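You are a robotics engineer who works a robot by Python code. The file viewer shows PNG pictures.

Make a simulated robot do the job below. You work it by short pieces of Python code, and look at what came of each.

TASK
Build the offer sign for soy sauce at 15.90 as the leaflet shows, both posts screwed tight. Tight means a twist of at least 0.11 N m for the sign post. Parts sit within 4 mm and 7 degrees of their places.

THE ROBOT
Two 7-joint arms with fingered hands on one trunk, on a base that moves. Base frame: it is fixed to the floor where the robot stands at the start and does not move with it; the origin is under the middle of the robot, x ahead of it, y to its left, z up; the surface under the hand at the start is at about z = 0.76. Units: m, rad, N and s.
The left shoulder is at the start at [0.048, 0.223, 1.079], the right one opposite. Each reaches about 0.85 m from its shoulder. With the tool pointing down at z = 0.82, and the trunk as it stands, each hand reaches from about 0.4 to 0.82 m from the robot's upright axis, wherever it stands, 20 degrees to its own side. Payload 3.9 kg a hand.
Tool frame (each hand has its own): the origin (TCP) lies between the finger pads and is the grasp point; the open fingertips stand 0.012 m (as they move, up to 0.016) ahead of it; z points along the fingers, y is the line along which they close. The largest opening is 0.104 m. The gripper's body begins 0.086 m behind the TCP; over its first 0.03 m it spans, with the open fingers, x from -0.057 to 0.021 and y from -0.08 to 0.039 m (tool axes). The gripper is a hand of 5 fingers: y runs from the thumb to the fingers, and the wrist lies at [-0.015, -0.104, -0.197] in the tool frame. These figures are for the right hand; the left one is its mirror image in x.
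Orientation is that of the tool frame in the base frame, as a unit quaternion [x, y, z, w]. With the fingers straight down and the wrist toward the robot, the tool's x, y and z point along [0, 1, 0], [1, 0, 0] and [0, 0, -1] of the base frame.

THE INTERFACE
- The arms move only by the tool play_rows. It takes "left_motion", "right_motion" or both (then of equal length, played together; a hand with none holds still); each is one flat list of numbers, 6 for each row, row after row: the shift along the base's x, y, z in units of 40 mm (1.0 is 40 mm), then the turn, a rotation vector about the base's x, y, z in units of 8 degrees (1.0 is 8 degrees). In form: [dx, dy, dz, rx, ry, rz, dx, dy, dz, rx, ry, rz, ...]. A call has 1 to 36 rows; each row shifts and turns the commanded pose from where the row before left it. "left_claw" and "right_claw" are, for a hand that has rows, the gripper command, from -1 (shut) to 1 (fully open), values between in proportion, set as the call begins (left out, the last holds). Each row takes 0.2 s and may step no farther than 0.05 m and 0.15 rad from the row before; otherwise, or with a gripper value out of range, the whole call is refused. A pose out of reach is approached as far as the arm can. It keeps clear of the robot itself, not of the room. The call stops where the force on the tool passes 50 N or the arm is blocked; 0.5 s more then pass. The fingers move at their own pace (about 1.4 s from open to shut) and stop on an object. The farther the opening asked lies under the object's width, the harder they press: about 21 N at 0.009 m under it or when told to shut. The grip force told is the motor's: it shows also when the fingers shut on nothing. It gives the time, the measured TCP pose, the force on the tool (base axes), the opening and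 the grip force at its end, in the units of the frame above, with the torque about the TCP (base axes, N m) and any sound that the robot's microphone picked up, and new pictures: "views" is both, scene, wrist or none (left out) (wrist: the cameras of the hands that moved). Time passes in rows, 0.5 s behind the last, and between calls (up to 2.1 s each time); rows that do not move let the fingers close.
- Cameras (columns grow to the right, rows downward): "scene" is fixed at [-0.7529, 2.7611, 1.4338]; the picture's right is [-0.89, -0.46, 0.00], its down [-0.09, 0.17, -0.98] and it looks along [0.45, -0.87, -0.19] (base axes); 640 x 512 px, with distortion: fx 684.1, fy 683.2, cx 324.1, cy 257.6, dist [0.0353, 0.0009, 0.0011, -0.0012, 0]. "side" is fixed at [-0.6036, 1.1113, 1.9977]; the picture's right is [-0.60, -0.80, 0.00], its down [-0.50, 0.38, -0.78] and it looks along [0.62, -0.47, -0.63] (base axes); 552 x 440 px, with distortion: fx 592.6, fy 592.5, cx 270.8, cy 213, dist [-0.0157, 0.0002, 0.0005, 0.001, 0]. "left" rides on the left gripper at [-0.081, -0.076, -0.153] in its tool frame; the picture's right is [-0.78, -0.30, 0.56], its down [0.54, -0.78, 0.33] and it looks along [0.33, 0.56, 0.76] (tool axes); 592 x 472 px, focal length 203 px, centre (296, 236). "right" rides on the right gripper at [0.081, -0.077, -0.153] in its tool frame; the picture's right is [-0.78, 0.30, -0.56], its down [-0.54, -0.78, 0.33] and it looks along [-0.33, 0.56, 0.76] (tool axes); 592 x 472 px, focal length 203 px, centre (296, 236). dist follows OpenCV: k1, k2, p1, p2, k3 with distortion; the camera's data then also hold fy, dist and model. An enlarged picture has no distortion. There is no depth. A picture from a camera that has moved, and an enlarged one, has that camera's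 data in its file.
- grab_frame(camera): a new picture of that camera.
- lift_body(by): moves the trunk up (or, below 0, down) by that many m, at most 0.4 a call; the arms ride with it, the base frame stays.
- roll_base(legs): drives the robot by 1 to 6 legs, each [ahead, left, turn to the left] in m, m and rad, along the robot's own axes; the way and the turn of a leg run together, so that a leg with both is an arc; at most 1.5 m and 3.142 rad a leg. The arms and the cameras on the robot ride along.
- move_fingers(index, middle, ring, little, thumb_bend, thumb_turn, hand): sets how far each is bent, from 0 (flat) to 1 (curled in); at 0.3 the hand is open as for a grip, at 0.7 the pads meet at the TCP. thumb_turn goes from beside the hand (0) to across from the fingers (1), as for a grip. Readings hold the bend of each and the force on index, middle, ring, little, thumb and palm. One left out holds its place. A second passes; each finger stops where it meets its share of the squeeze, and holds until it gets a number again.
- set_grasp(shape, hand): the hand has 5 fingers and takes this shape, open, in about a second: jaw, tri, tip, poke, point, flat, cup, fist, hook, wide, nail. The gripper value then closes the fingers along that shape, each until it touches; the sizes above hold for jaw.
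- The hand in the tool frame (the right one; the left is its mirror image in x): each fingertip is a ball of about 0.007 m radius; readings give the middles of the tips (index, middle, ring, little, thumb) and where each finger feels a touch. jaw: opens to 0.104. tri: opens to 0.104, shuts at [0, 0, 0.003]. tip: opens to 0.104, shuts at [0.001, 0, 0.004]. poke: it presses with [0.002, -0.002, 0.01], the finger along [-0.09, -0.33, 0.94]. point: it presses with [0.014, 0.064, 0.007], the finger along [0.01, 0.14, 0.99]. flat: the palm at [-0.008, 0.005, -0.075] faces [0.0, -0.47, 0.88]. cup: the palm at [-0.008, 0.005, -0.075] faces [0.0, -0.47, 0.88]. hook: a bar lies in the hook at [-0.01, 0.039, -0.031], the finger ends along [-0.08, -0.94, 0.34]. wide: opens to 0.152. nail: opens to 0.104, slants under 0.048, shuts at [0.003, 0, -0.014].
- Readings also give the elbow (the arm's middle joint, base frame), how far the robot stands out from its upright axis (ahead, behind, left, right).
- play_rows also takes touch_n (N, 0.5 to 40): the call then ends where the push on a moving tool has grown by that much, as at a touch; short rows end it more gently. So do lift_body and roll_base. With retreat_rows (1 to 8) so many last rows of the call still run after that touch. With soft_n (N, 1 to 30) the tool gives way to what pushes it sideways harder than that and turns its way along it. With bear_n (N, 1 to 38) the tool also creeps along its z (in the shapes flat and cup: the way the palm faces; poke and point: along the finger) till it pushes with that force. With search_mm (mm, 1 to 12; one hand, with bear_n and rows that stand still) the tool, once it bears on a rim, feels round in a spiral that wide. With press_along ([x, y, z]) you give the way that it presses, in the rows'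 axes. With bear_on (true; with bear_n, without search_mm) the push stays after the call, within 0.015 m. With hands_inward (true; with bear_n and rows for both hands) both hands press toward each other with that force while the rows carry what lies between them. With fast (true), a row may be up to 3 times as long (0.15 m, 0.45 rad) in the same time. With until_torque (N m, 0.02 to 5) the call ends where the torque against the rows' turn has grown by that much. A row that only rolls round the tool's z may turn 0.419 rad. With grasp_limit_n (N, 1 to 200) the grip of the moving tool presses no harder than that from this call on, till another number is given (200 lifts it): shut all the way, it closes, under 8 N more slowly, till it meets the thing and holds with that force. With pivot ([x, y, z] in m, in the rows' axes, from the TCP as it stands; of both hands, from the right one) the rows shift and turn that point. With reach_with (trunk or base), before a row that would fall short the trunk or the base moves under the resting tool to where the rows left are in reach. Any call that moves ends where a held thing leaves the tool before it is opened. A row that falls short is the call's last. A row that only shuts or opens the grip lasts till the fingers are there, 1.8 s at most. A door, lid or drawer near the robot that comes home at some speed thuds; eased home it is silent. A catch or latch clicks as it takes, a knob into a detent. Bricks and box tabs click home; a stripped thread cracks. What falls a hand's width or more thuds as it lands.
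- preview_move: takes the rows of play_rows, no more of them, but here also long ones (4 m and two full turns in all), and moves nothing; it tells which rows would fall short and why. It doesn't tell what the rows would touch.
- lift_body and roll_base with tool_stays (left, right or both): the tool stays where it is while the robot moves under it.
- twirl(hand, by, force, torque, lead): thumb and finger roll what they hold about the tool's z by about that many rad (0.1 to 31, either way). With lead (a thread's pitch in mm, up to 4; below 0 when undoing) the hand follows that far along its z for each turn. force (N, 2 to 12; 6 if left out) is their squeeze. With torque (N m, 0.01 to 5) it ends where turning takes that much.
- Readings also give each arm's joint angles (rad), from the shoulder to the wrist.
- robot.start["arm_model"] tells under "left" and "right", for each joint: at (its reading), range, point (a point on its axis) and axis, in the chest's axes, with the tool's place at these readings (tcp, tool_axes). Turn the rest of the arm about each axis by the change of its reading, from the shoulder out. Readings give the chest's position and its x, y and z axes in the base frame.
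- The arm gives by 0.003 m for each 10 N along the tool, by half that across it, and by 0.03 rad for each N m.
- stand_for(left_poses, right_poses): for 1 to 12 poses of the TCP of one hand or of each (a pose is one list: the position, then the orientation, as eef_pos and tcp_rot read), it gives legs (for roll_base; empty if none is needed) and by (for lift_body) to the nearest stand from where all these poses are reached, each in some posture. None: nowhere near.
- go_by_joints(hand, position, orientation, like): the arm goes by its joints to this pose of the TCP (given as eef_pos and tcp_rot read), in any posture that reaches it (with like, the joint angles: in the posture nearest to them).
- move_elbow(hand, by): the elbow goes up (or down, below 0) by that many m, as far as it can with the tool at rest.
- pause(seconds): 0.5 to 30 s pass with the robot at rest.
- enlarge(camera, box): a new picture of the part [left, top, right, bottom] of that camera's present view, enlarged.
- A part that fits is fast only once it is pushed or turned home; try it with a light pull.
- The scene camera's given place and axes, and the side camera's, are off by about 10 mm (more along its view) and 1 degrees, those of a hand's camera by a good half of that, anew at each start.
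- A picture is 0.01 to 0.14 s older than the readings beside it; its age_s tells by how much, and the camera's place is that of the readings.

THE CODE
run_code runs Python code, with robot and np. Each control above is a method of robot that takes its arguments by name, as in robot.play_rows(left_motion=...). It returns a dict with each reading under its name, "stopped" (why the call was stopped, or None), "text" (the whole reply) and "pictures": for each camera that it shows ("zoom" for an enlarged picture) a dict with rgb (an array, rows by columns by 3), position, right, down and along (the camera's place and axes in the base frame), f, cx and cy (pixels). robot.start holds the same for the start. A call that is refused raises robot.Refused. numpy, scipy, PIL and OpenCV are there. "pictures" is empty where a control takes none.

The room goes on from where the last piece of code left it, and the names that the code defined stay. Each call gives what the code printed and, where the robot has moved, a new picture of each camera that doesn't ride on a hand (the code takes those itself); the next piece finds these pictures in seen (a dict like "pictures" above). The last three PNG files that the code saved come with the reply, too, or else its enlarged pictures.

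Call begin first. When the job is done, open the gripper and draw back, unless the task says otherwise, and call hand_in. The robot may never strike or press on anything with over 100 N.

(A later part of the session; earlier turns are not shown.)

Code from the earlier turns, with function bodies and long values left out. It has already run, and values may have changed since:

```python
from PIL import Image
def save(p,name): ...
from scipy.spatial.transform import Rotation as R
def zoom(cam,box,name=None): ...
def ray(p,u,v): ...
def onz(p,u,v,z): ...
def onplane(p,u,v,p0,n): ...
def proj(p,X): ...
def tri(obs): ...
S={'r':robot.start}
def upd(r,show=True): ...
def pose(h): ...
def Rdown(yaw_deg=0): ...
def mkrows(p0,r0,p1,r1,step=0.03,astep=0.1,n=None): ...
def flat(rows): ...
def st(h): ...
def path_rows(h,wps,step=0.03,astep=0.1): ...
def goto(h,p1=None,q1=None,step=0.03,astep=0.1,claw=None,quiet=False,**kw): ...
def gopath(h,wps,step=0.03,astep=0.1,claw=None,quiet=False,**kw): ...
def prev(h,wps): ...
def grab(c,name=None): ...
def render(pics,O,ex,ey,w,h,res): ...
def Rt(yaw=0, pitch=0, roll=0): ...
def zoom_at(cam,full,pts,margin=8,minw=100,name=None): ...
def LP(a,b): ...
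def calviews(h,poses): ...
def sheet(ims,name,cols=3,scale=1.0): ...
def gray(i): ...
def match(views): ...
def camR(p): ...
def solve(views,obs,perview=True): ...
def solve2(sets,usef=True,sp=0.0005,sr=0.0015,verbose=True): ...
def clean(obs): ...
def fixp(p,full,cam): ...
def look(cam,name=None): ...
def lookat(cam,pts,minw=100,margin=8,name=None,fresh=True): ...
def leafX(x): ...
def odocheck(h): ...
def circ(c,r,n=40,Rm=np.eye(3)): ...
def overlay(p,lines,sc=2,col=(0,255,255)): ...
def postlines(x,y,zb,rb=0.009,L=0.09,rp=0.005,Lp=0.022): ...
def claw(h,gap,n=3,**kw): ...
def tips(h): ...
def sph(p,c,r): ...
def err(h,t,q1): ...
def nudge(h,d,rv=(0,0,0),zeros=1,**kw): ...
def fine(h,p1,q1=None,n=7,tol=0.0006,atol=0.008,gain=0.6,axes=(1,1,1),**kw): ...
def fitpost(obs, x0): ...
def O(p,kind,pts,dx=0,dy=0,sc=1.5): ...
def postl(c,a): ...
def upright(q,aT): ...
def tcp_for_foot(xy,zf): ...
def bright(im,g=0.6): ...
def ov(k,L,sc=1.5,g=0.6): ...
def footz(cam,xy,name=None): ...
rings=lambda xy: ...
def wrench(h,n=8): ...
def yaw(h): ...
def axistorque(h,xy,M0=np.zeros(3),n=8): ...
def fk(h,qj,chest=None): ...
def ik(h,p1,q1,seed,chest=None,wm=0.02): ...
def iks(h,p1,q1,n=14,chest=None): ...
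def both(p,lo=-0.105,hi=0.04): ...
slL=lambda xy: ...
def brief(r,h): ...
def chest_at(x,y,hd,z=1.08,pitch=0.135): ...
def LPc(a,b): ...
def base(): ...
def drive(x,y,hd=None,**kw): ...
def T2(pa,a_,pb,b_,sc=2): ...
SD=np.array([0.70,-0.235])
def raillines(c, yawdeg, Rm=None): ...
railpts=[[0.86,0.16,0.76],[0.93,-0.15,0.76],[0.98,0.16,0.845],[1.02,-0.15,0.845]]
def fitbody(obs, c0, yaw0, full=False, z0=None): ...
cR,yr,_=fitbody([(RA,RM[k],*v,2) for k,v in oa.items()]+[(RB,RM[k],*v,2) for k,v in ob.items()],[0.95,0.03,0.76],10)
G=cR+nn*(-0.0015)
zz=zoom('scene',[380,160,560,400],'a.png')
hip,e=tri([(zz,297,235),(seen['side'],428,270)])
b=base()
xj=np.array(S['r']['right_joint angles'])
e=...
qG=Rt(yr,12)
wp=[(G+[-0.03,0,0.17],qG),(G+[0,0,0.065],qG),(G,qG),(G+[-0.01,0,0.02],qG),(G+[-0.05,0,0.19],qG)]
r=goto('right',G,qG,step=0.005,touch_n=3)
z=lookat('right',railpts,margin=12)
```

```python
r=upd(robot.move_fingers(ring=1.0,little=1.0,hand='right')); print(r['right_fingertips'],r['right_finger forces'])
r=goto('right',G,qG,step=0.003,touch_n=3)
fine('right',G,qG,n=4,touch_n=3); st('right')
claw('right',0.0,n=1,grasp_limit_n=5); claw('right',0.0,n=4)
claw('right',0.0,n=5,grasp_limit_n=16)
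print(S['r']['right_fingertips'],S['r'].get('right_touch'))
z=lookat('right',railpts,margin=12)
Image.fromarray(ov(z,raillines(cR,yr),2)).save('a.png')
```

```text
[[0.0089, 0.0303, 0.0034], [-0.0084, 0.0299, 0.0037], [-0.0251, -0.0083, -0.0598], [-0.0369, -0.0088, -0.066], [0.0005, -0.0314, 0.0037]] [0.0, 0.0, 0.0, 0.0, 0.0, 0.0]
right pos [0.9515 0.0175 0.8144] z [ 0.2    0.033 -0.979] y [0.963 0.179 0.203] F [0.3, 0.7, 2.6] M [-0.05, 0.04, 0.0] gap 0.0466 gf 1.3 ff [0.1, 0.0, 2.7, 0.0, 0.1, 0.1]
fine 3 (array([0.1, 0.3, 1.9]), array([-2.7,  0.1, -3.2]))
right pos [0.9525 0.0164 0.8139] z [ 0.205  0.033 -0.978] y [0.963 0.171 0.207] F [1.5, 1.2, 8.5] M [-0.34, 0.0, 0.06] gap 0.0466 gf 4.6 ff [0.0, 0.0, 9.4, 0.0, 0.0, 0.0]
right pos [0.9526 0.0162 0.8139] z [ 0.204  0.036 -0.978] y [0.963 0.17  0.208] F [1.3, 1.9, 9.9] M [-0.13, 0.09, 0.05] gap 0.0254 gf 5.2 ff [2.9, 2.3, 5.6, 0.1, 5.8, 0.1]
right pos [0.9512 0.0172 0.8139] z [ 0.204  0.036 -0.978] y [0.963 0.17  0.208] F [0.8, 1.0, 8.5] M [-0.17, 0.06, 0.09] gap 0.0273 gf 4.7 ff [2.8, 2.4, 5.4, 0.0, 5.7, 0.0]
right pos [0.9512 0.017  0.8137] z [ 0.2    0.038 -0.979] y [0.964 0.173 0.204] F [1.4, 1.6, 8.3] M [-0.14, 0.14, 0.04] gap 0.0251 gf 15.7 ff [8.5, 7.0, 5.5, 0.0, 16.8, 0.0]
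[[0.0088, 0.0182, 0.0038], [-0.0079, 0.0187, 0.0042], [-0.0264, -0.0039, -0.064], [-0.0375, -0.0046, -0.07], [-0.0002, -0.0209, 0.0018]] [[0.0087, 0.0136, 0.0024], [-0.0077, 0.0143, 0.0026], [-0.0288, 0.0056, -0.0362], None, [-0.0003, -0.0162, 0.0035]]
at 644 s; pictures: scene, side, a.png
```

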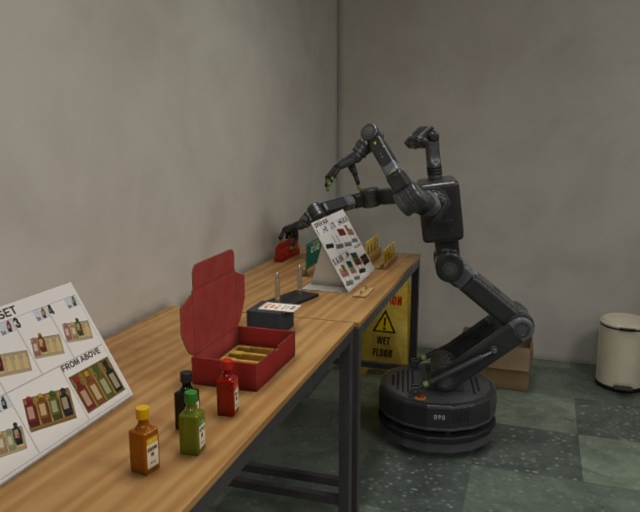

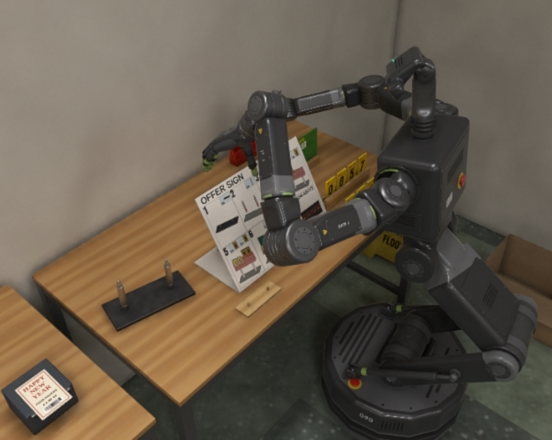

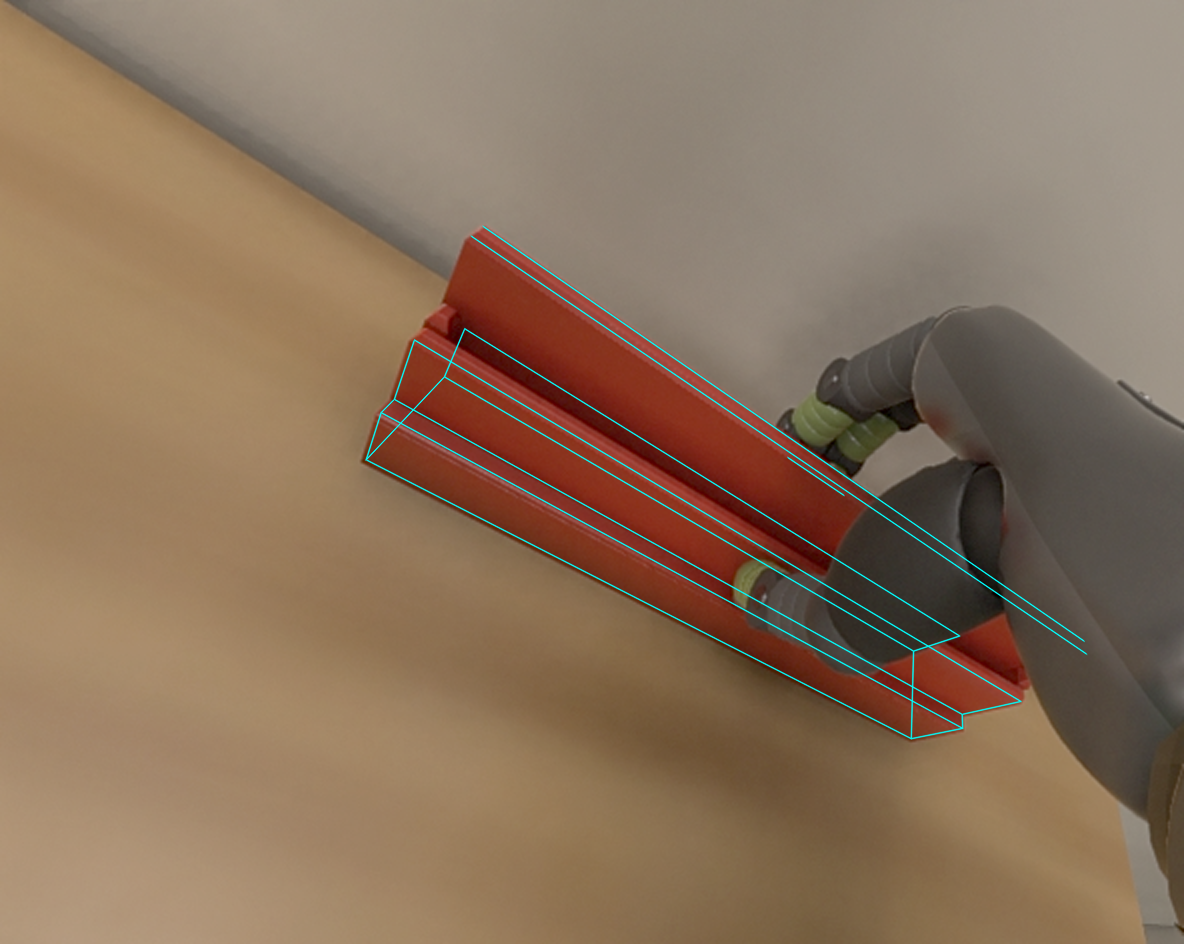

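```python
p,q=pose('right'); railT=(q.inv().apply(cR-p), q.inv()*R.from_euler('z',yr,degrees=True))
def railpose(h='right'):
    p,q=pose(h); return p+q.apply(railT[0]),(q*railT[1]).as_matrix()
goto('right',p+[-0.003,0,0.02],None,step=0.004)
r=upd(robot.pause(seconds=0.7)); print(r['right_mean force'],r['right_fingertips'],r.get('right_touch'))
goto('right',p+[-0.04,-0.005,0.08],None,step=0.01)
r=upd(robot.pause(seconds=0.7)); st('right')
c_,M_=railpose(); z=lookat('right',np.concatenate(raillines(c_,0,M_)),margin=12)
Image.fromarray(ov(z,raillines(c_,0,M_),2)).save('a.png')
```

```text
right pos [0.9495 0.0149 0.8279] z [ 0.2    0.037 -0.979] y [0.964 0.17  0.204] F [-0.5, -0.1, -3.1] M [0.0, 0.03, -0.02] gap 0.0247 gf 15.5 ff [7.5, 6.4, 0.1, 0.0, 14.0, 0.0]
[0.11, 0.34, -2.42] [[0.0088, 0.0182, 0.0038], [-0.0083, 0.0187, 0.0029], [-0.0264, -0.0039, -0.064], [-0.0375, -0.0046, -0.07], [0.0016, -0.0207, 0.0034]] [[0.0095, 0.0142, 0.0033], [-0.0081, 0.0143, 0.0031], None, None, [0.0012, -0.0155, 0.0041]]
right pos [0.9096 0.0119 0.8948] z [ 0.2    0.037 -0.979] y [0.964 0.17  0.204] F [-0.3, -0.1, -2.0] M [0.02, 0.01, -0.01] gap 0.0247 gf 15.9 ff [7.6, 6.2, 0.0, 0.1, 14.0, 0.0]
right pos [0.9098 0.012  0.8946] z [ 0.2    0.037 -0.979] y [0.964 0.17  0.204] F [-0.2, -0.5, -2.1] M [-0.01, -0.03, 0.04] gap 0.0247 gf 15.7 ff [7.4, 6.3, 0.0, 0.0, 14.0, 0.0]
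at 654 s; pictures: scene, side, a.png
```

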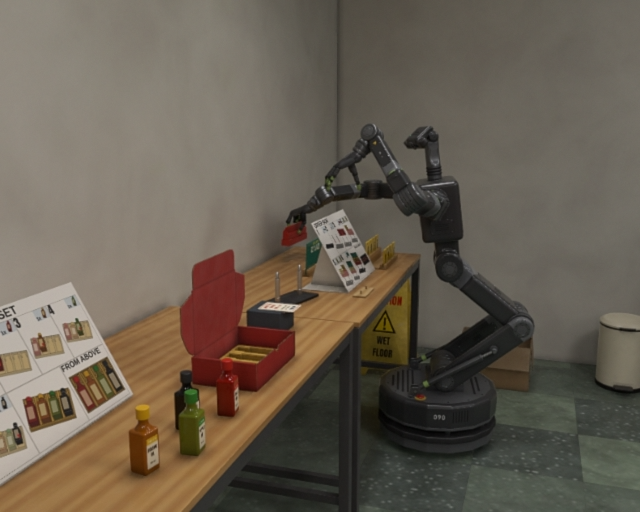

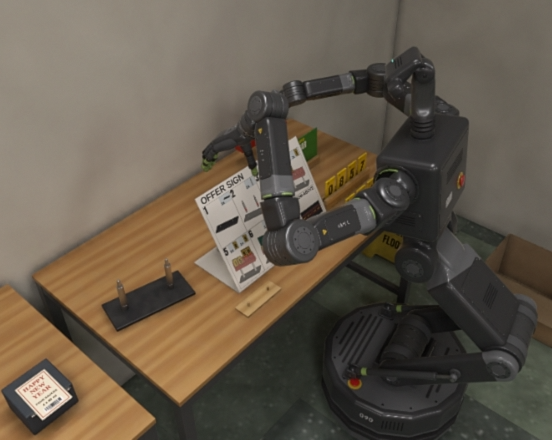

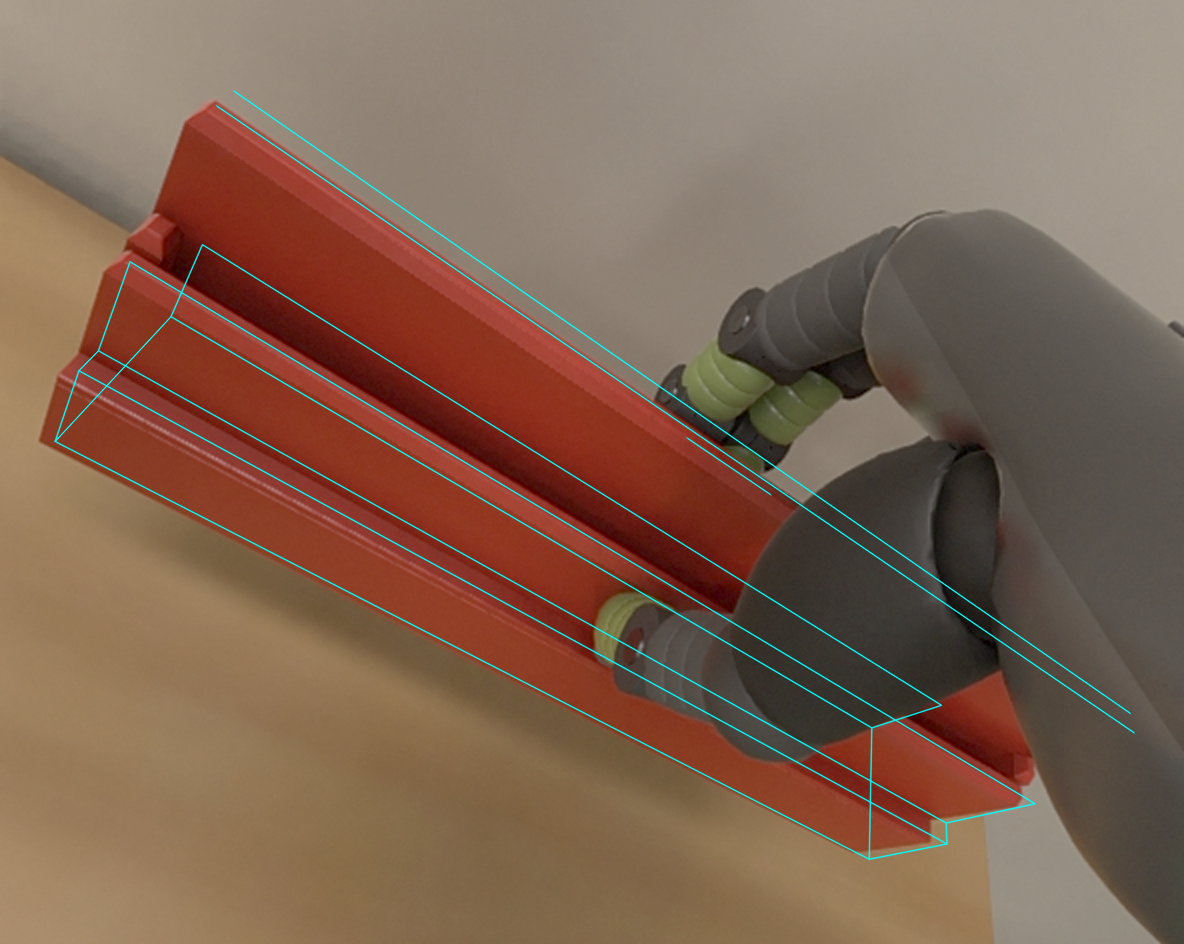

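```python
gopath('right',[([0.88,0.0,1.0],None),([0.80,-0.08,1.0],None)],step=0.015)
drive(0.14,-0.06,12); st('right')
def tcp_for_rail(c,yawdeg):
    q=R.from_euler('z',yawdeg,degrees=True)*railT[1].inv(); return np.array(c)-q.apply(railT[0]),q
wp=[tcp_for_rail([0.71,-0.225,0.95],55),tcp_for_rail([*SD,0.95],102),tcp_for_rail([*SD,0.785],102)]
r=prev('right',wp)
if 'every row' in r['text']:
    gopath('right',wp[:2],step=0.015,astep=0.07); print(S['r']['right_joint angles'],S['r']['right_elbow'])
    upd(robot.pause(seconds=0.7))
    z=look('right'); c_,M_=railpose()
    Image.fromarray(ov(z,raillines(c_,0,M_)+raillines([*SD,0.76],102),2)).save('a.png')
```

```text
right pos [ 0.8001 -0.0801  0.9969] z [ 0.2    0.037 -0.979] y [0.964 0.17  0.204] F [-0.1, 0.5, -1.6] M [0.03, 0.0, 0.01] gap 0.0237 gf 16.0 ff [7.5, 6.5, 0.0, 0.0, 13.9, 0.0]
base [ 0.141  -0.0617  0.204 ] [0.591, 0.415, 0.602, 0.557]
right pos [ 0.7218 -0.2032  0.9973] z [ 0.204  0.001 -0.979] y [ 0.979 -0.003  0.204] F [-1.5, -0.5, -1.9] M [0.02, 0.01, -0.02] gap 0.0233 gf 16.0 ff [7.5, 6.4, 0.0, 0.0, 14.1, 0.1]
every row is in reach
right fingertips at the last pose, as now bent (base frame): [[0.685, -0.219, 0.84], [0.703, -0.215, 0.84], [0.727, -0.247, 0.903], [0.739, -0.247, 0.908], [0.702, -0.254, 0.833]]
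right pos [ 0.6978 -0.2356  1.0046] z [-0.047  0.201 -0.978] y [-0.205  0.957  0.206] F [-0.2, 0.8, -2.9] M [0.0, -0.01, -0.02] gap 0.0232 gf 15.8 ff [7.4, 7.0, 0.1, 0.0, 14.6, 0.0]
[1.724, 0.991, -1.267, 1.279, 2.302, -1.576, -1.162] [0.478, -0.4878, 1.0838]
at 671 s; pictures: scene, side, a.png
```

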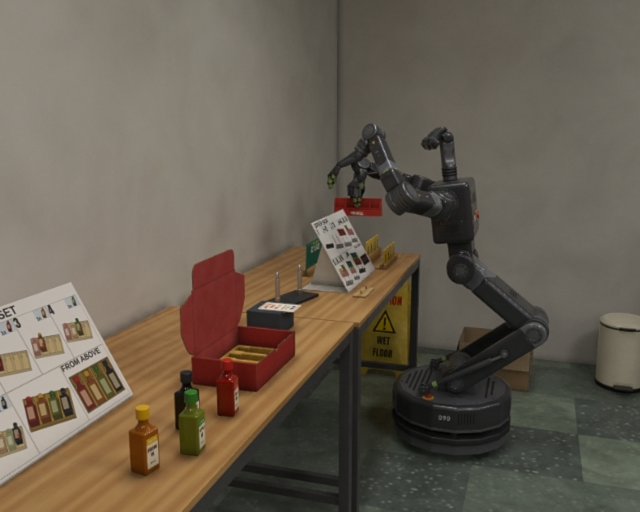

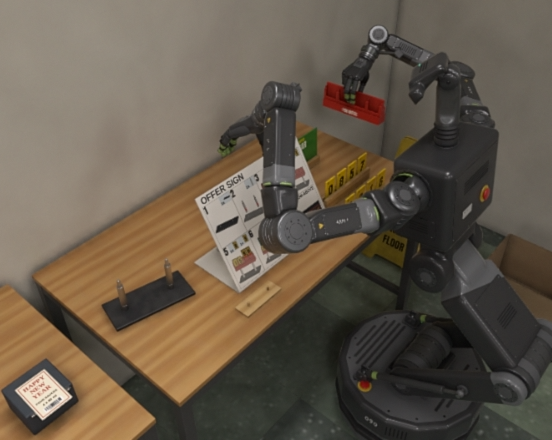

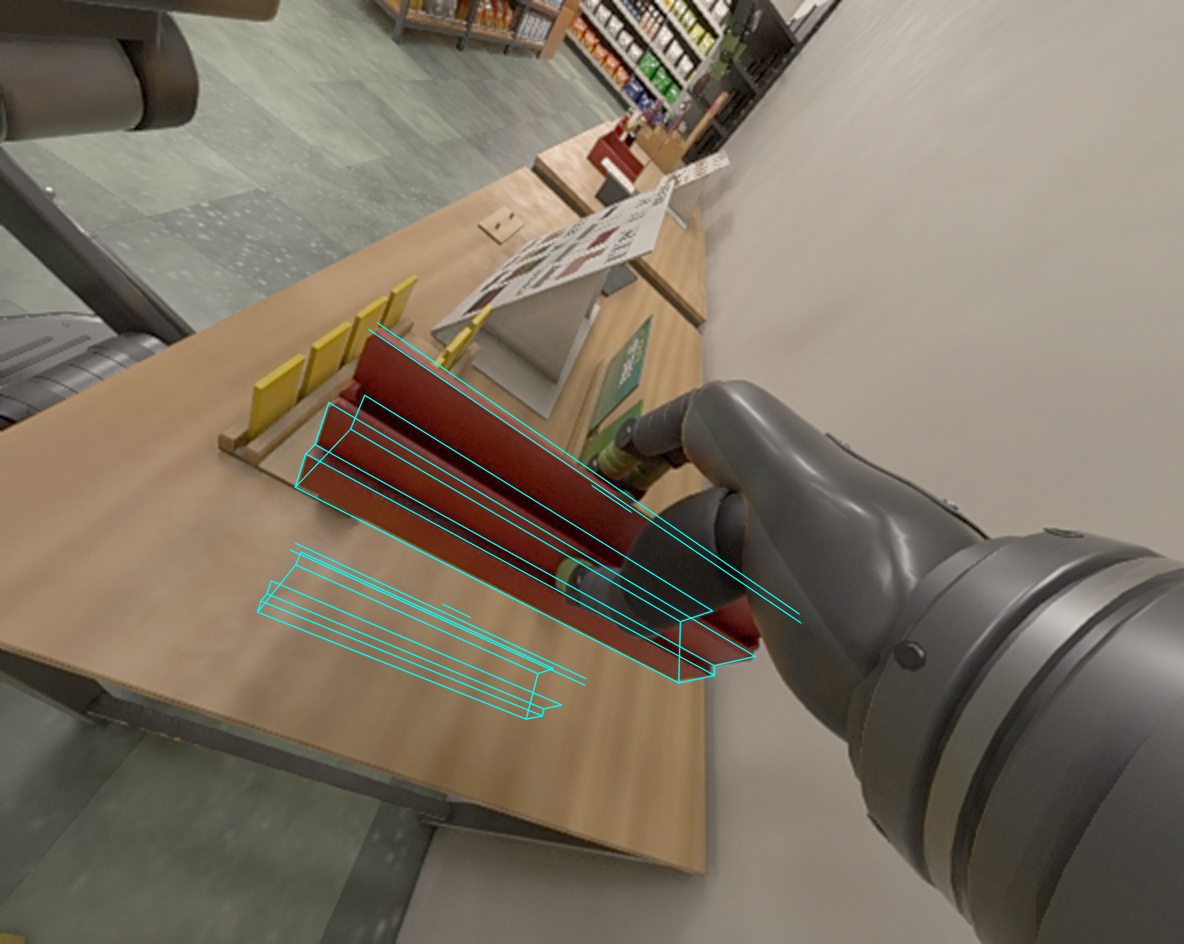

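```python
goto('right',*tcp_for_rail([*SD,0.78],102),step=0.015,touch_n=4)
r=goto('right',*tcp_for_rail([*SD,0.755],102),step=0.003,touch_n=3.5)
r=upd(robot.pause(seconds=0.7)); print(r['right_mean force']); c_,M_=railpose(); print(c_,M_)
z=lookat('right',np.concatenate(raillines(c_,0,M_)),margin=12)
Image.fromarray(ov(z,raillines(c_,0,M_),2)).save('a.png')
```

```text
right pos [ 0.6986 -0.2382  0.8337] z [-0.043  0.198 -0.979] y [-0.204  0.958  0.202] F [0.2, -1.1, -1.7] M [-0.01, 0.04, 0.01] gap 0.024 gf 16.8 ff [7.3, 7.6, 0.0, 0.0, 15.0, 0.0]
STOPPED: stopped in row 9 (right hand): the force on the tool changed by as much as was asked; the commanded pose now lies on the row's line, as far along as the tool got
right pos [ 0.6998 -0.2372  0.8148] z [-0.043  0.196 -0.98 ] y [-0.206  0.958  0.2  ] F [0.5, -0.6, -2.5] M [-0.02, -0.01, -0.02] gap 0.0244 gf 15.8 ff [7.3, 7.5, 0.0, 0.0, 14.7, 0.0]
[0.03, -0.03, -1.58]
[ 0.7004 -0.2348  0.7604] [[-0.208  -0.9781 -0.0013]
 [ 0.9781 -0.208   0.0031]
 [-0.0034 -0.0007  1.    ]]
at 687 s; pictures: scene, side, a.png
```

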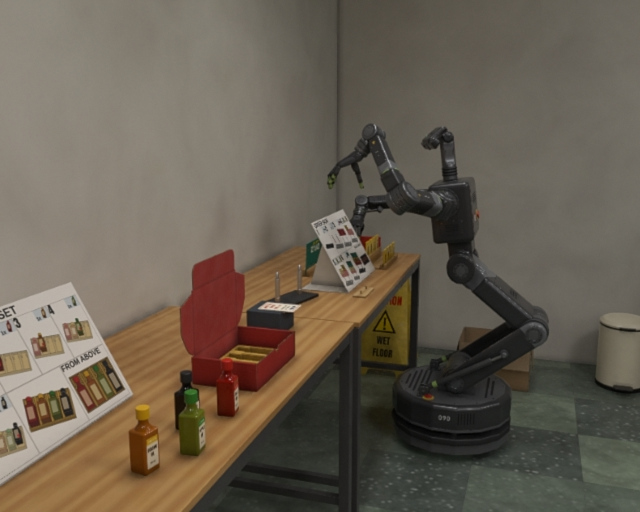

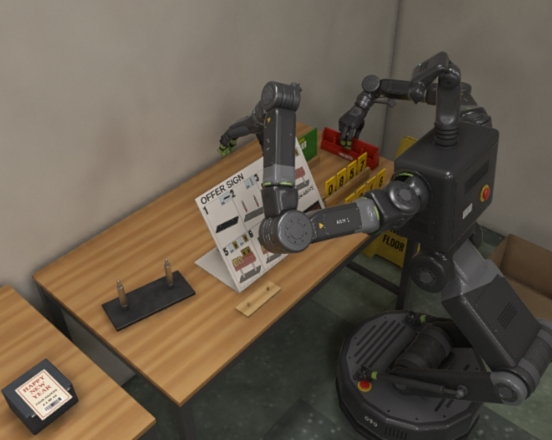

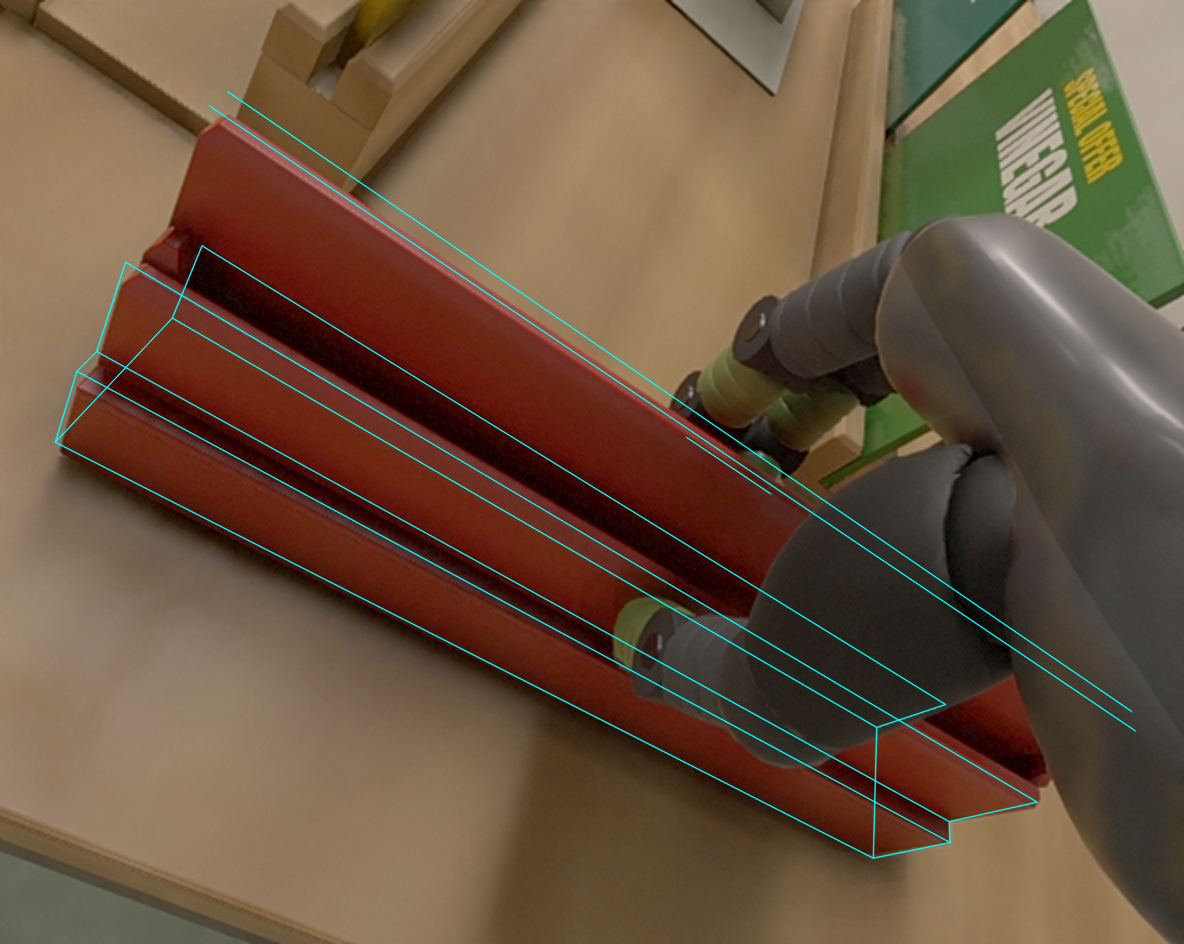

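```python
nudge('right',[0,0,-0.0012],zeros=3); print(S['r'].get('right_mean force'),S['r']['right_bend'])
r=upd(robot.move_fingers(index=0.5,middle=0.5,thumb_bend=0.5,hand='right')); print(r['right_fingertips'],r['right_finger forces'])
p,q=pose('right')
goto('right',p+[0,0,0.06],None,step=0.008,touch_n=4)
goto('right',[*SD,0.98],Rt(95),step=0.02)
upd(robot.set_grasp(shape='jaw',hand='right')); claw('right',0.05,n=2)
rp=np.concatenate(raillines([*SD,0.76],102))
gopath('right',[([0.68,-0.25,0.99],Rt(10))],step=0.02); upd(robot.pause(seconds=0.5))
RA=lookat('right',rp,margin=12)
wp=[([0.77,-0.16,0.98],Rt(-78))]
r=prev('right',wp)
if 'every row' in r['text']:
    gopath('right',wp,step=0.02); upd(robot.pause(seconds=0.5)); print(S['r']['right_joint angles'],S['r']['right_elbow'])
    RB=lookat('right',rp,margin=12)
    sheet([ov(RB,[],2,0.6)],'b.png',1)
sheet([ov(RA,[],2,0.6)],'a.png',1)
```

```text
[0.1, 0.62, 1.39] [0.61, 0.61, 1.0, 1.0, 0.59, 1.0]
[[0.0058, 0.0328, 0.0038], [-0.0098, 0.0331, 0.0041], [-0.0264, -0.0039, -0.064], [-0.0375, -0.0046, -0.07], [-0.0032, -0.0341, 0.0026]] [0.1, 0.0, 0.1, 0.0, 0.0, 0.0]
right pos [ 0.7011 -0.238   0.875 ] z [-0.043  0.198 -0.979] y [-0.206  0.958  0.202] F [0.5, 0.2, -0.4] M [-0.01, 0.0, -0.02] gap 0.0527 gf 0.0 ff [0.1, 0.0, 0.0, 0.0, 0.0, 0.0]
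right pos [ 0.6989 -0.2363  0.9794] z [-0.006 -0.002 -1.   ] y [-0.082  0.997 -0.002] F [0.1, 0.5, -0.4] M [-0.01, -0.01, 0.02] gap 0.0527 gf 0.0 ff [0.1, 0.0, 0.0, 0.1, 0.0, 0.0]
right pos [ 0.6991 -0.2362  0.9795] z [-0.004 -0.002 -1.   ] y [-0.082  0.997 -0.002] F [0.5, 0.3, 0.3] M [0.02, 0.0, 0.01] gap 0.0494 gf 0.1 ff [0.0, 0.0, 0.0, 0.0, 0.0, 0.0]
right pos [ 0.6815 -0.2485  0.989 ] z [ 0.004 -0.001 -1.   ] y [0.984 0.176 0.004] F [-0.1, -0.6, -0.4] M [0.02, -0.01, 0.01] gap 0.0492 gf 0.0 ff [0.0, 0.1, 0.1, 0.0, 0.0, 0.0]
every row is in reach
right fingertips at the last pose, as now bent (base frame): [[0.78, -0.19, 0.977], [0.764, -0.193, 0.977], [0.747, -0.198, 0.981], [0.734, -0.203, 0.993], [0.761, -0.127, 0.978]]
right pos [ 0.7667 -0.16    0.9799] z [-0.004 -0.002 -1.   ] y [ 0.205 -0.979  0.002] F [0.5, 0.9, -0.5] M [-0.04, -0.03, 0.01] gap 0.0496 gf 0.0 ff [0.0, 0.0, 0.0, 0.0, 0.1, 0.0]
[2.147, 0.307, -2.037, 1.154, 1.587, -1.89, 2.232] [0.5369, -0.2949, 1.1993]
at 713 s; pictures: scene, side, b.png, a.png
```

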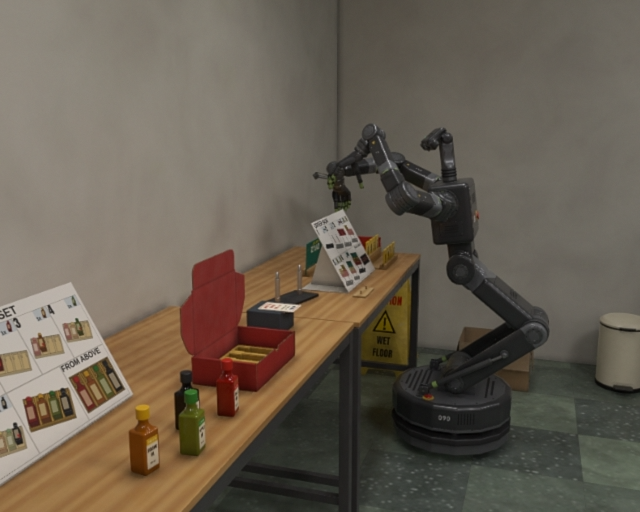

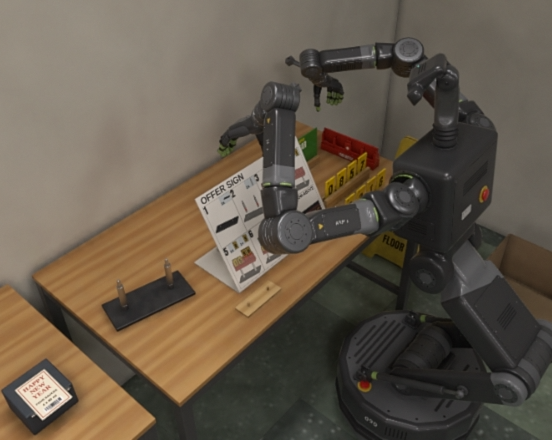

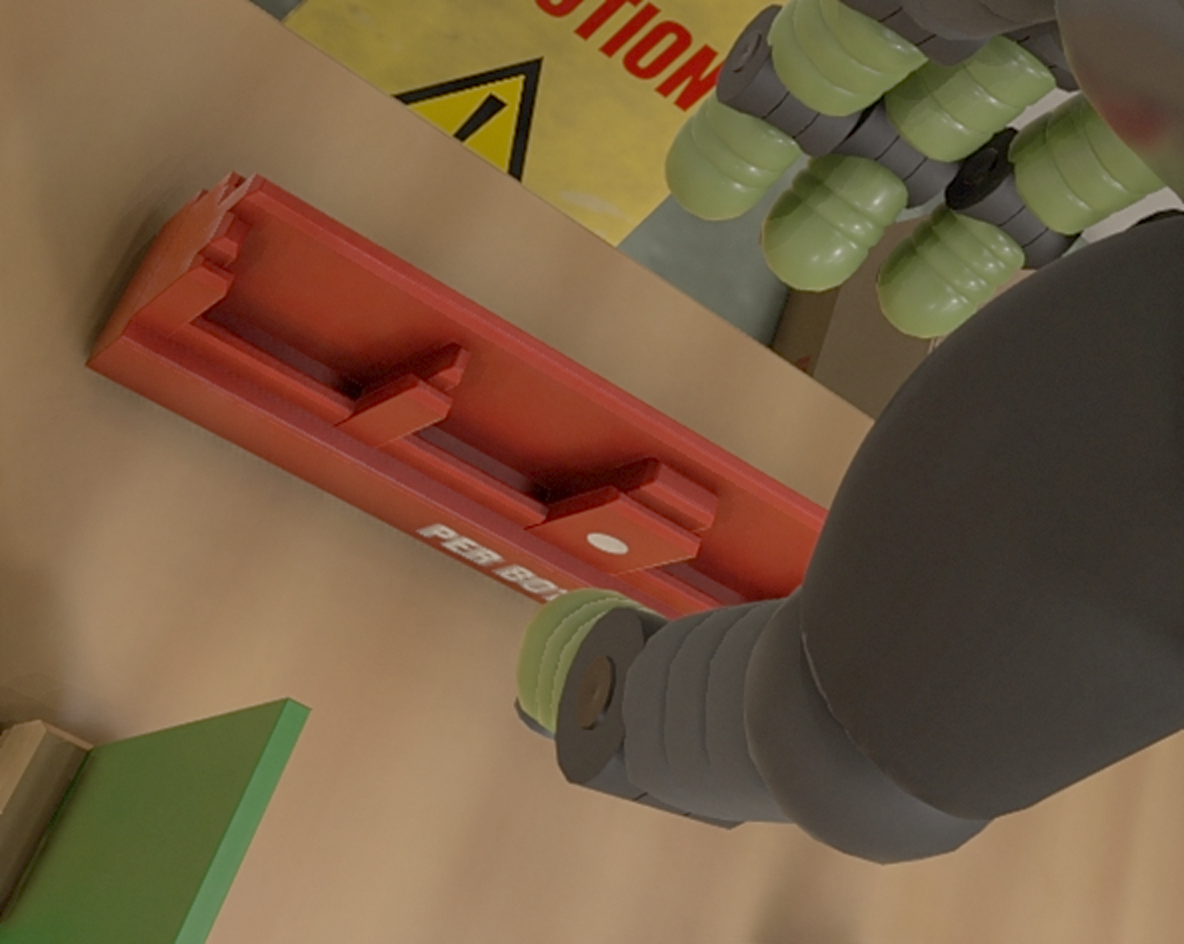

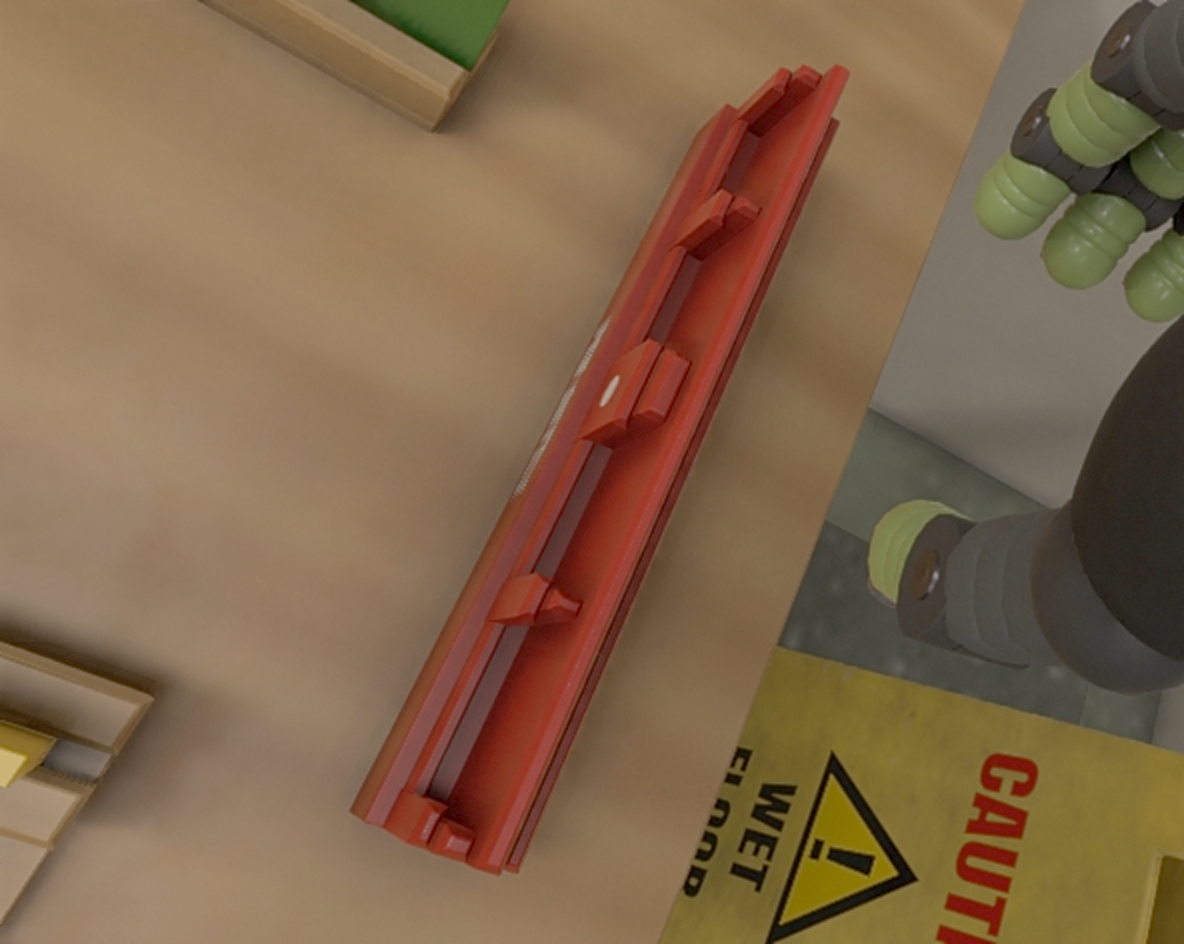

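```python
pairs=dict(fBR=((697,135),(87,365)),fTR=((727,106),(123,335)),cwR=((843,66),(257,175)),dot=((610,389),(608,544)),cp_topR=((651,340),(613,486)),cp_botR=((621,352),(528,527)),cp_botL=((578,440),(620,575)),cp_outL=((622,432),(697,557)),sp_top=((723,190),(412,374)),sp_bot=((672,247),(375,449)))
X={k:T2(RA,a_,RB,b_) for k,(a_,b_) in pairs.items()}
c0,y0,M0_=fitbody([(RA,(-2,116.5,85),500,870,2),(RA,(-2,-116.5,85),843,66,2),(RB,(-2,-116.5,85),257,175,2),(RA,(-16,116.5,56),517,872,2),(RA,(-16,-116.5,56),838,123,2)],[*SD,0.76],102,z0=0.76)
for k,(x,e) in X.items(): print(k,((x-c0)@M0_*1000).round(1),e)
for k,uv,zz_ in [('fBL',(352,810),0),('fTL',(365,820),28)]: print(k,((onz(RA,uv[0]/2,uv[1]/2,0.76+zz_/1000)-c0)@M0_*1000).round(1))
ZA=lookat('right',[c0+M0_@np.array(k)/1000 for k in [(0,-120,0),(20,15,0),(0,-120,90),(0,15,90)]],minw=60,margin=2)
Image.fromarray(ov(ZA,[],2)).save('a.png')
```

```text
res [1.4 0.5 2.3 1.1 0.7]
c [ 0.7023 -0.2344  0.76  ] yaw 103.17 tilt deg [0. 0.]
fBR [  16.2 -116.3   -2.1] [0.5, 0.5]
fTR [  16.  -116.5   26.7] [0.32, 0.32]
cwR [  -2.7 -116.8   85.6] [1.37, 1.37]
dot [13.5 -0.1 47.8] [0.2, 0.2]
cp_topR [ 10.6 -12.8  66.7] [2.29, 2.29]
cp_botR [ 13.8 -15.4  35.6] [0.45, 0.45]
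cp_botL [12.9 13.1 32.8] [0.08, 0.08]
cp_outL [10.2 14.5 63.4] [1.7, 1.7]
sp_top [ 10.6 -65.8  67. ] [2.2, 2.2]
sp_bot [ 13.1 -55.9  31.5] [0.38, 0.38]
fBL [ 17.4 117.    0. ]
fTL [ 17.8 117.1  28. ]
at 715 s; pictures: a.png
```

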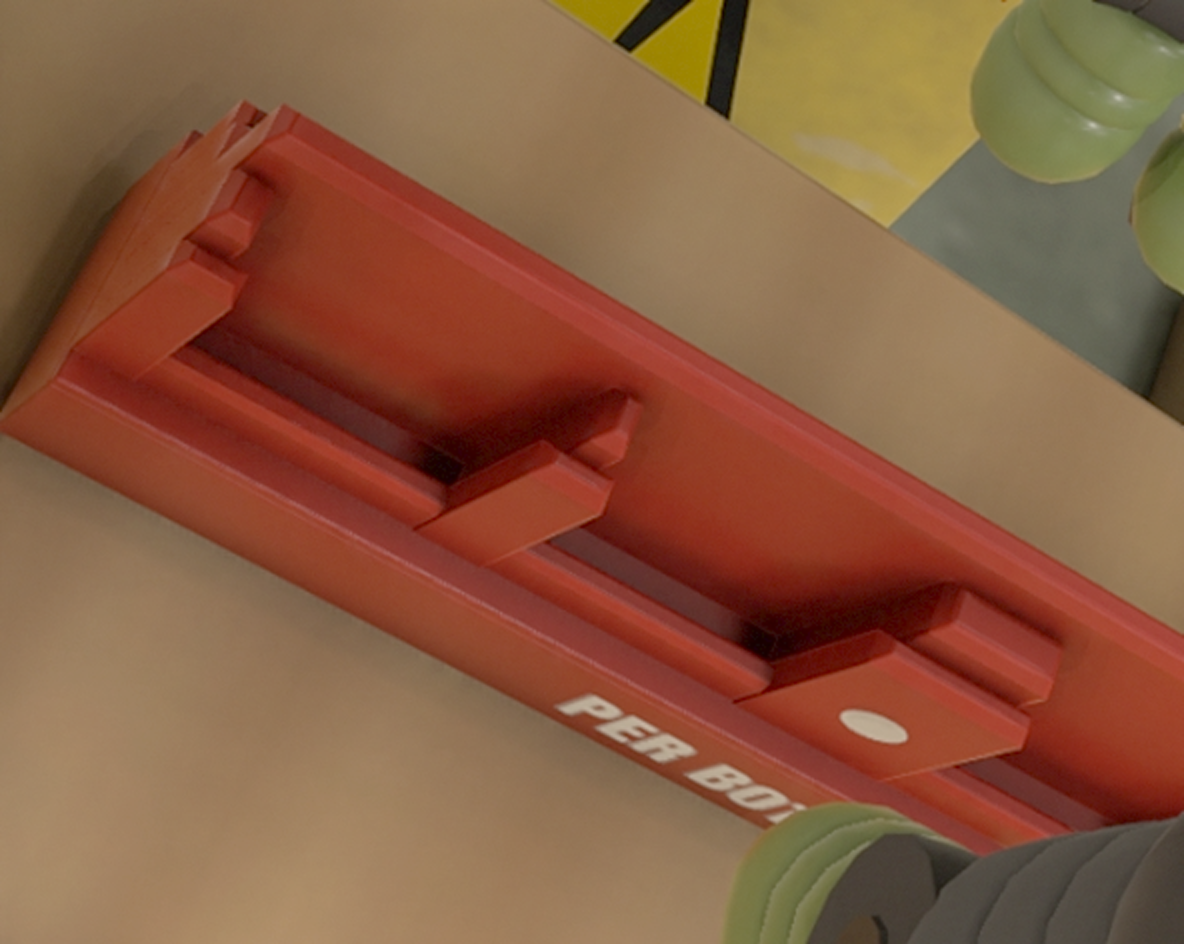

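```python
def raillines(c,yawdeg,Rm=None):
    # c: middle of the rail's bottom face; yaw: way the pockets face
    M=R.from_euler('z',yawdeg,degrees=True).as_matrix() if Rm is None else Rm
    Ls=[[(n_,-116.5,z_),(n_,116.5,z_)] for n_,z_ in [(19.3,0),(19.3,28),(0,86),(-13.7,56)]]
    for s_ in(-116.5,116.5): Ls.append([(-13.7,s_,56),(-13.7,s_,28),(-19.3,s_,28),(-19.3,s_,0),(19.3,s_,0),(19.3,s_,28),(15.6,s_,28),(15.6,s_,63)])
    for a_,b_ in((-14,14),(-69,-56),(56,69)): Ls.append([(15.6,a_,28),(15.6,a_,63),(15.6,b_,63),(15.6,b_,28)])
    return [np.array(c)+np.array(L)/1000@M.T for L in Ls]
cR=c0+M0_@np.array([-0.0021,0,0]); yr=103.17
nn=M0_[:,0]; G=cR+nn*0.001; G[2]=0.806; qG=Rt(yr-180)
G=G-qG.apply([-0.0015,0,0])
upd(robot.set_grasp(shape='tri',hand='right')); claw('right',0.052,n=3)
r=upd(robot.move_fingers(ring=0.3,little=0.3,hand='right')); print(r['right_fingertips'],r['right_bend'])
r=prev('right',[(G+[0,0,0.15],qG),(G,qG)])
goto('right',G+[0,0,0.15],qG,step=0.015)
goto('right',G+[0,0,0.06],qG,step=0.01,touch_n=3); fine('right',G+[0,0,0.06],qG,n=3); upd(robot.pause(seconds=0.5))
z=lookat('right',np.concatenate(raillines(cR,yr)),margin=12); print(S['r']['right_joint angles'],S['r']['right_elbow'])
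Image.fromarray(ov(z,raillines(cR,yr),2)).save('a.png')
```

```text
right pos [ 0.7676 -0.16    0.9806] z [-0.002 -0.002 -1.   ] y [ 0.207 -0.978  0.002] F [-0.3, -1.3, -0.1] M [-0.02, -0.04, 0.01] gap 0.052 gf 0.0 ff [0.0, 0.1, 0.1, 0.0, 0.1, 0.0]
[[0.007, 0.0337, 0.0042], [-0.0093, 0.034, 0.0042], [-0.0264, -0.0017, -0.0366], [-0.039, -0.0041, -0.0456], [-0.0003, -0.0336, 0.0025]] [0.5, 0.5, 0.84, 0.86, 0.51, 1.0]
every row is in reach
right fingertips at the last pose, as now bent (base frame): [[0.719, -0.266, 0.801], [0.703, -0.27, 0.801], [0.678, -0.246, 0.835], [0.666, -0.244, 0.845], [0.696, -0.202, 0.802]]
right pos [ 0.7028 -0.2386  0.9545] z [ 0.003 -0.006 -1.   ] y [ 0.226 -0.974  0.006] F [0.2, 0.0, -0.1] M [-0.02, 0.03, -0.01] gap 0.0529 gf 0.0 ff [0.1, 0.1, 0.0, 0.0, 0.1, 0.0]
right pos [ 0.705  -0.2326  0.8667] z [-0.002  0.002 -1.   ] y [ 0.229 -0.974 -0.002] F [-0.2, 0.0, 0.5] M [-0.03, -0.02, 0.01] gap 0.0529 gf 0.0 ff [0.0, 0.0, 0.0, 0.1, 0.0, 0.0]
fine 2 (array([1.3, 0.1, 0.9]), array([ 1.8,  2.2, -1.5]))
[2.042, 0.614, -2.115, 1.658, 1.447, -1.735, 2.508] [0.5224, -0.3861, 1.1638]
at 735 s; pictures: scene, side, a.png
```

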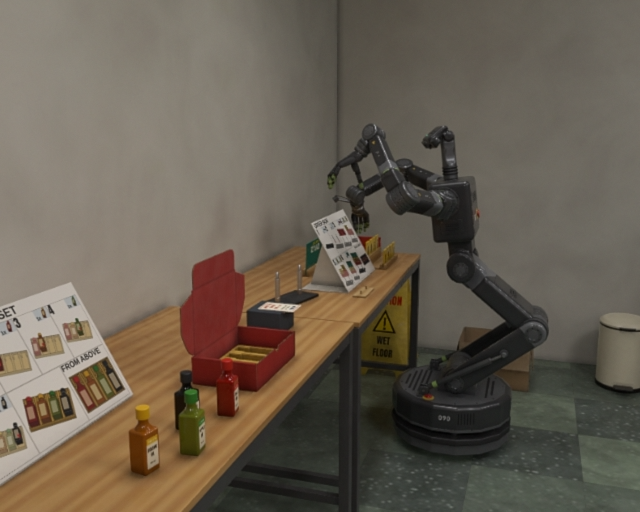

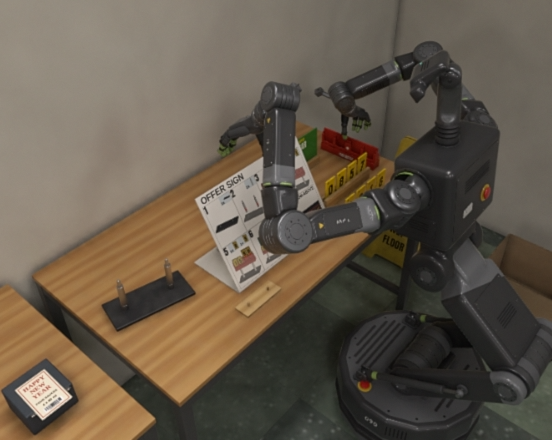

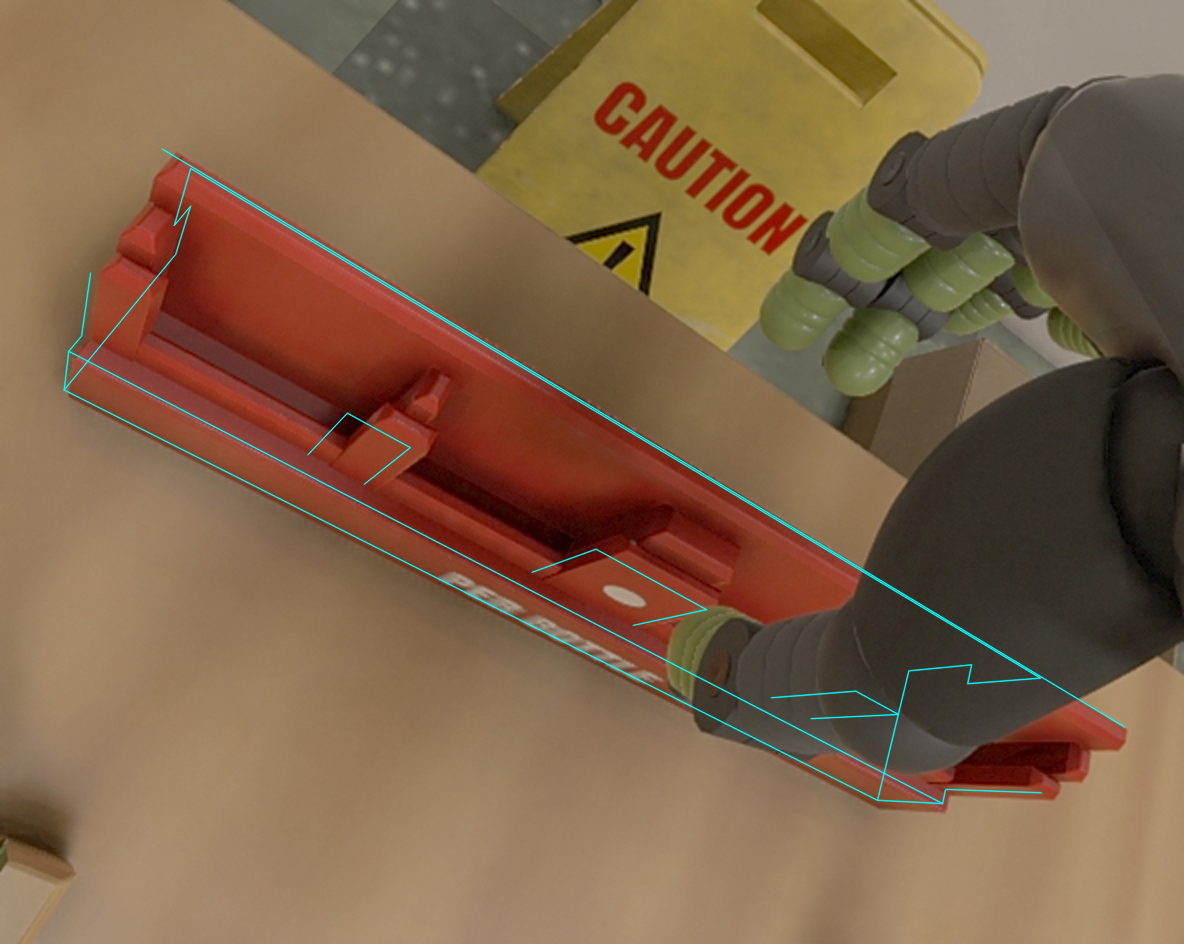

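```python
print(S['r']['right_bend'],S['r']['right_fingertips'])
if S['r']['right_bend'][2]<0.4:
    r=goto('right',G,qG,step=0.006,touch_n=3); fine('right',G,qG,n=4,touch_n=3)
    r=upd(robot.move_fingers(index=0.75,middle=0.75,thumb_bend=0.75,hand='right')); st('right')
    r=upd(robot.pause(seconds=1.5)); st('right'); print(r['right_bend'],r['right_fingertips'],r.get('right_touch'))
    z=lookat('right',np.concatenate(raillines(cR,yr)),margin=12)
    Image.fromarray(ov(z,raillines(cR,yr),2)).save('a.png')
```

```text
[0.5, 0.5, 0.3, 0.3, 0.47, 1.0] [[0.007, 0.0337, 0.0042], [-0.0093, 0.034, 0.0042], [-0.0266, 0.0591, -0.0003], [-0.0434, 0.0572, -0.0184], [-0.0003, -0.0336, 0.0025]]
right pos [ 0.7019 -0.2354  0.8072] z [-0.002  0.002 -1.   ] y [ 0.226 -0.974 -0.002] F [0.1, -0.4, 0.3] M [0.0, -0.01, 0.01] gap 0.0529 gf 0.0 ff [0.0, 0.0, 0.0, 0.0, 0.0, 0.1]
fine 3 (array([-1. , -0.8, -0.1]), array([ 1.8,  2.2, -1.5]))
right pos [ 0.7031 -0.2356  0.8063] z [-0.002  0.004 -1.   ] y [ 0.229 -0.974 -0.004] F [0.7, 0.5, 0.6] M [0.11, -0.01, 0.02] gap 0.0251 gf 11.7 ff [5.8, 5.8, 0.0, 0.1, 12.0, 0.1]
right pos [ 0.703  -0.2357  0.8062] z [-0.005  0.007 -1.   ] y [ 0.226 -0.974 -0.008] F [0.4, 0.5, 1.2] M [0.11, -0.04, 0.0] gap 0.025 gf 12.1 ff [5.8, 5.9, 0.1, 0.0, 12.3, 0.0]
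[0.58, 0.58, 0.3, 0.3, 0.67, 1.0] [[0.006, 0.0227, 0.0044], [-0.0114, 0.0232, 0.0032], [-0.0266, 0.0591, -0.0003], [-0.0434, 0.0572, -0.0184], [0.0011, -0.0162, 0.0041]] [[0.0069, 0.0194, 0.0033], [-0.0113, 0.018, 0.0028], None, None, [0.001, -0.0108, 0.0038]]
at 749 s; pictures: scene, side, a.png
```

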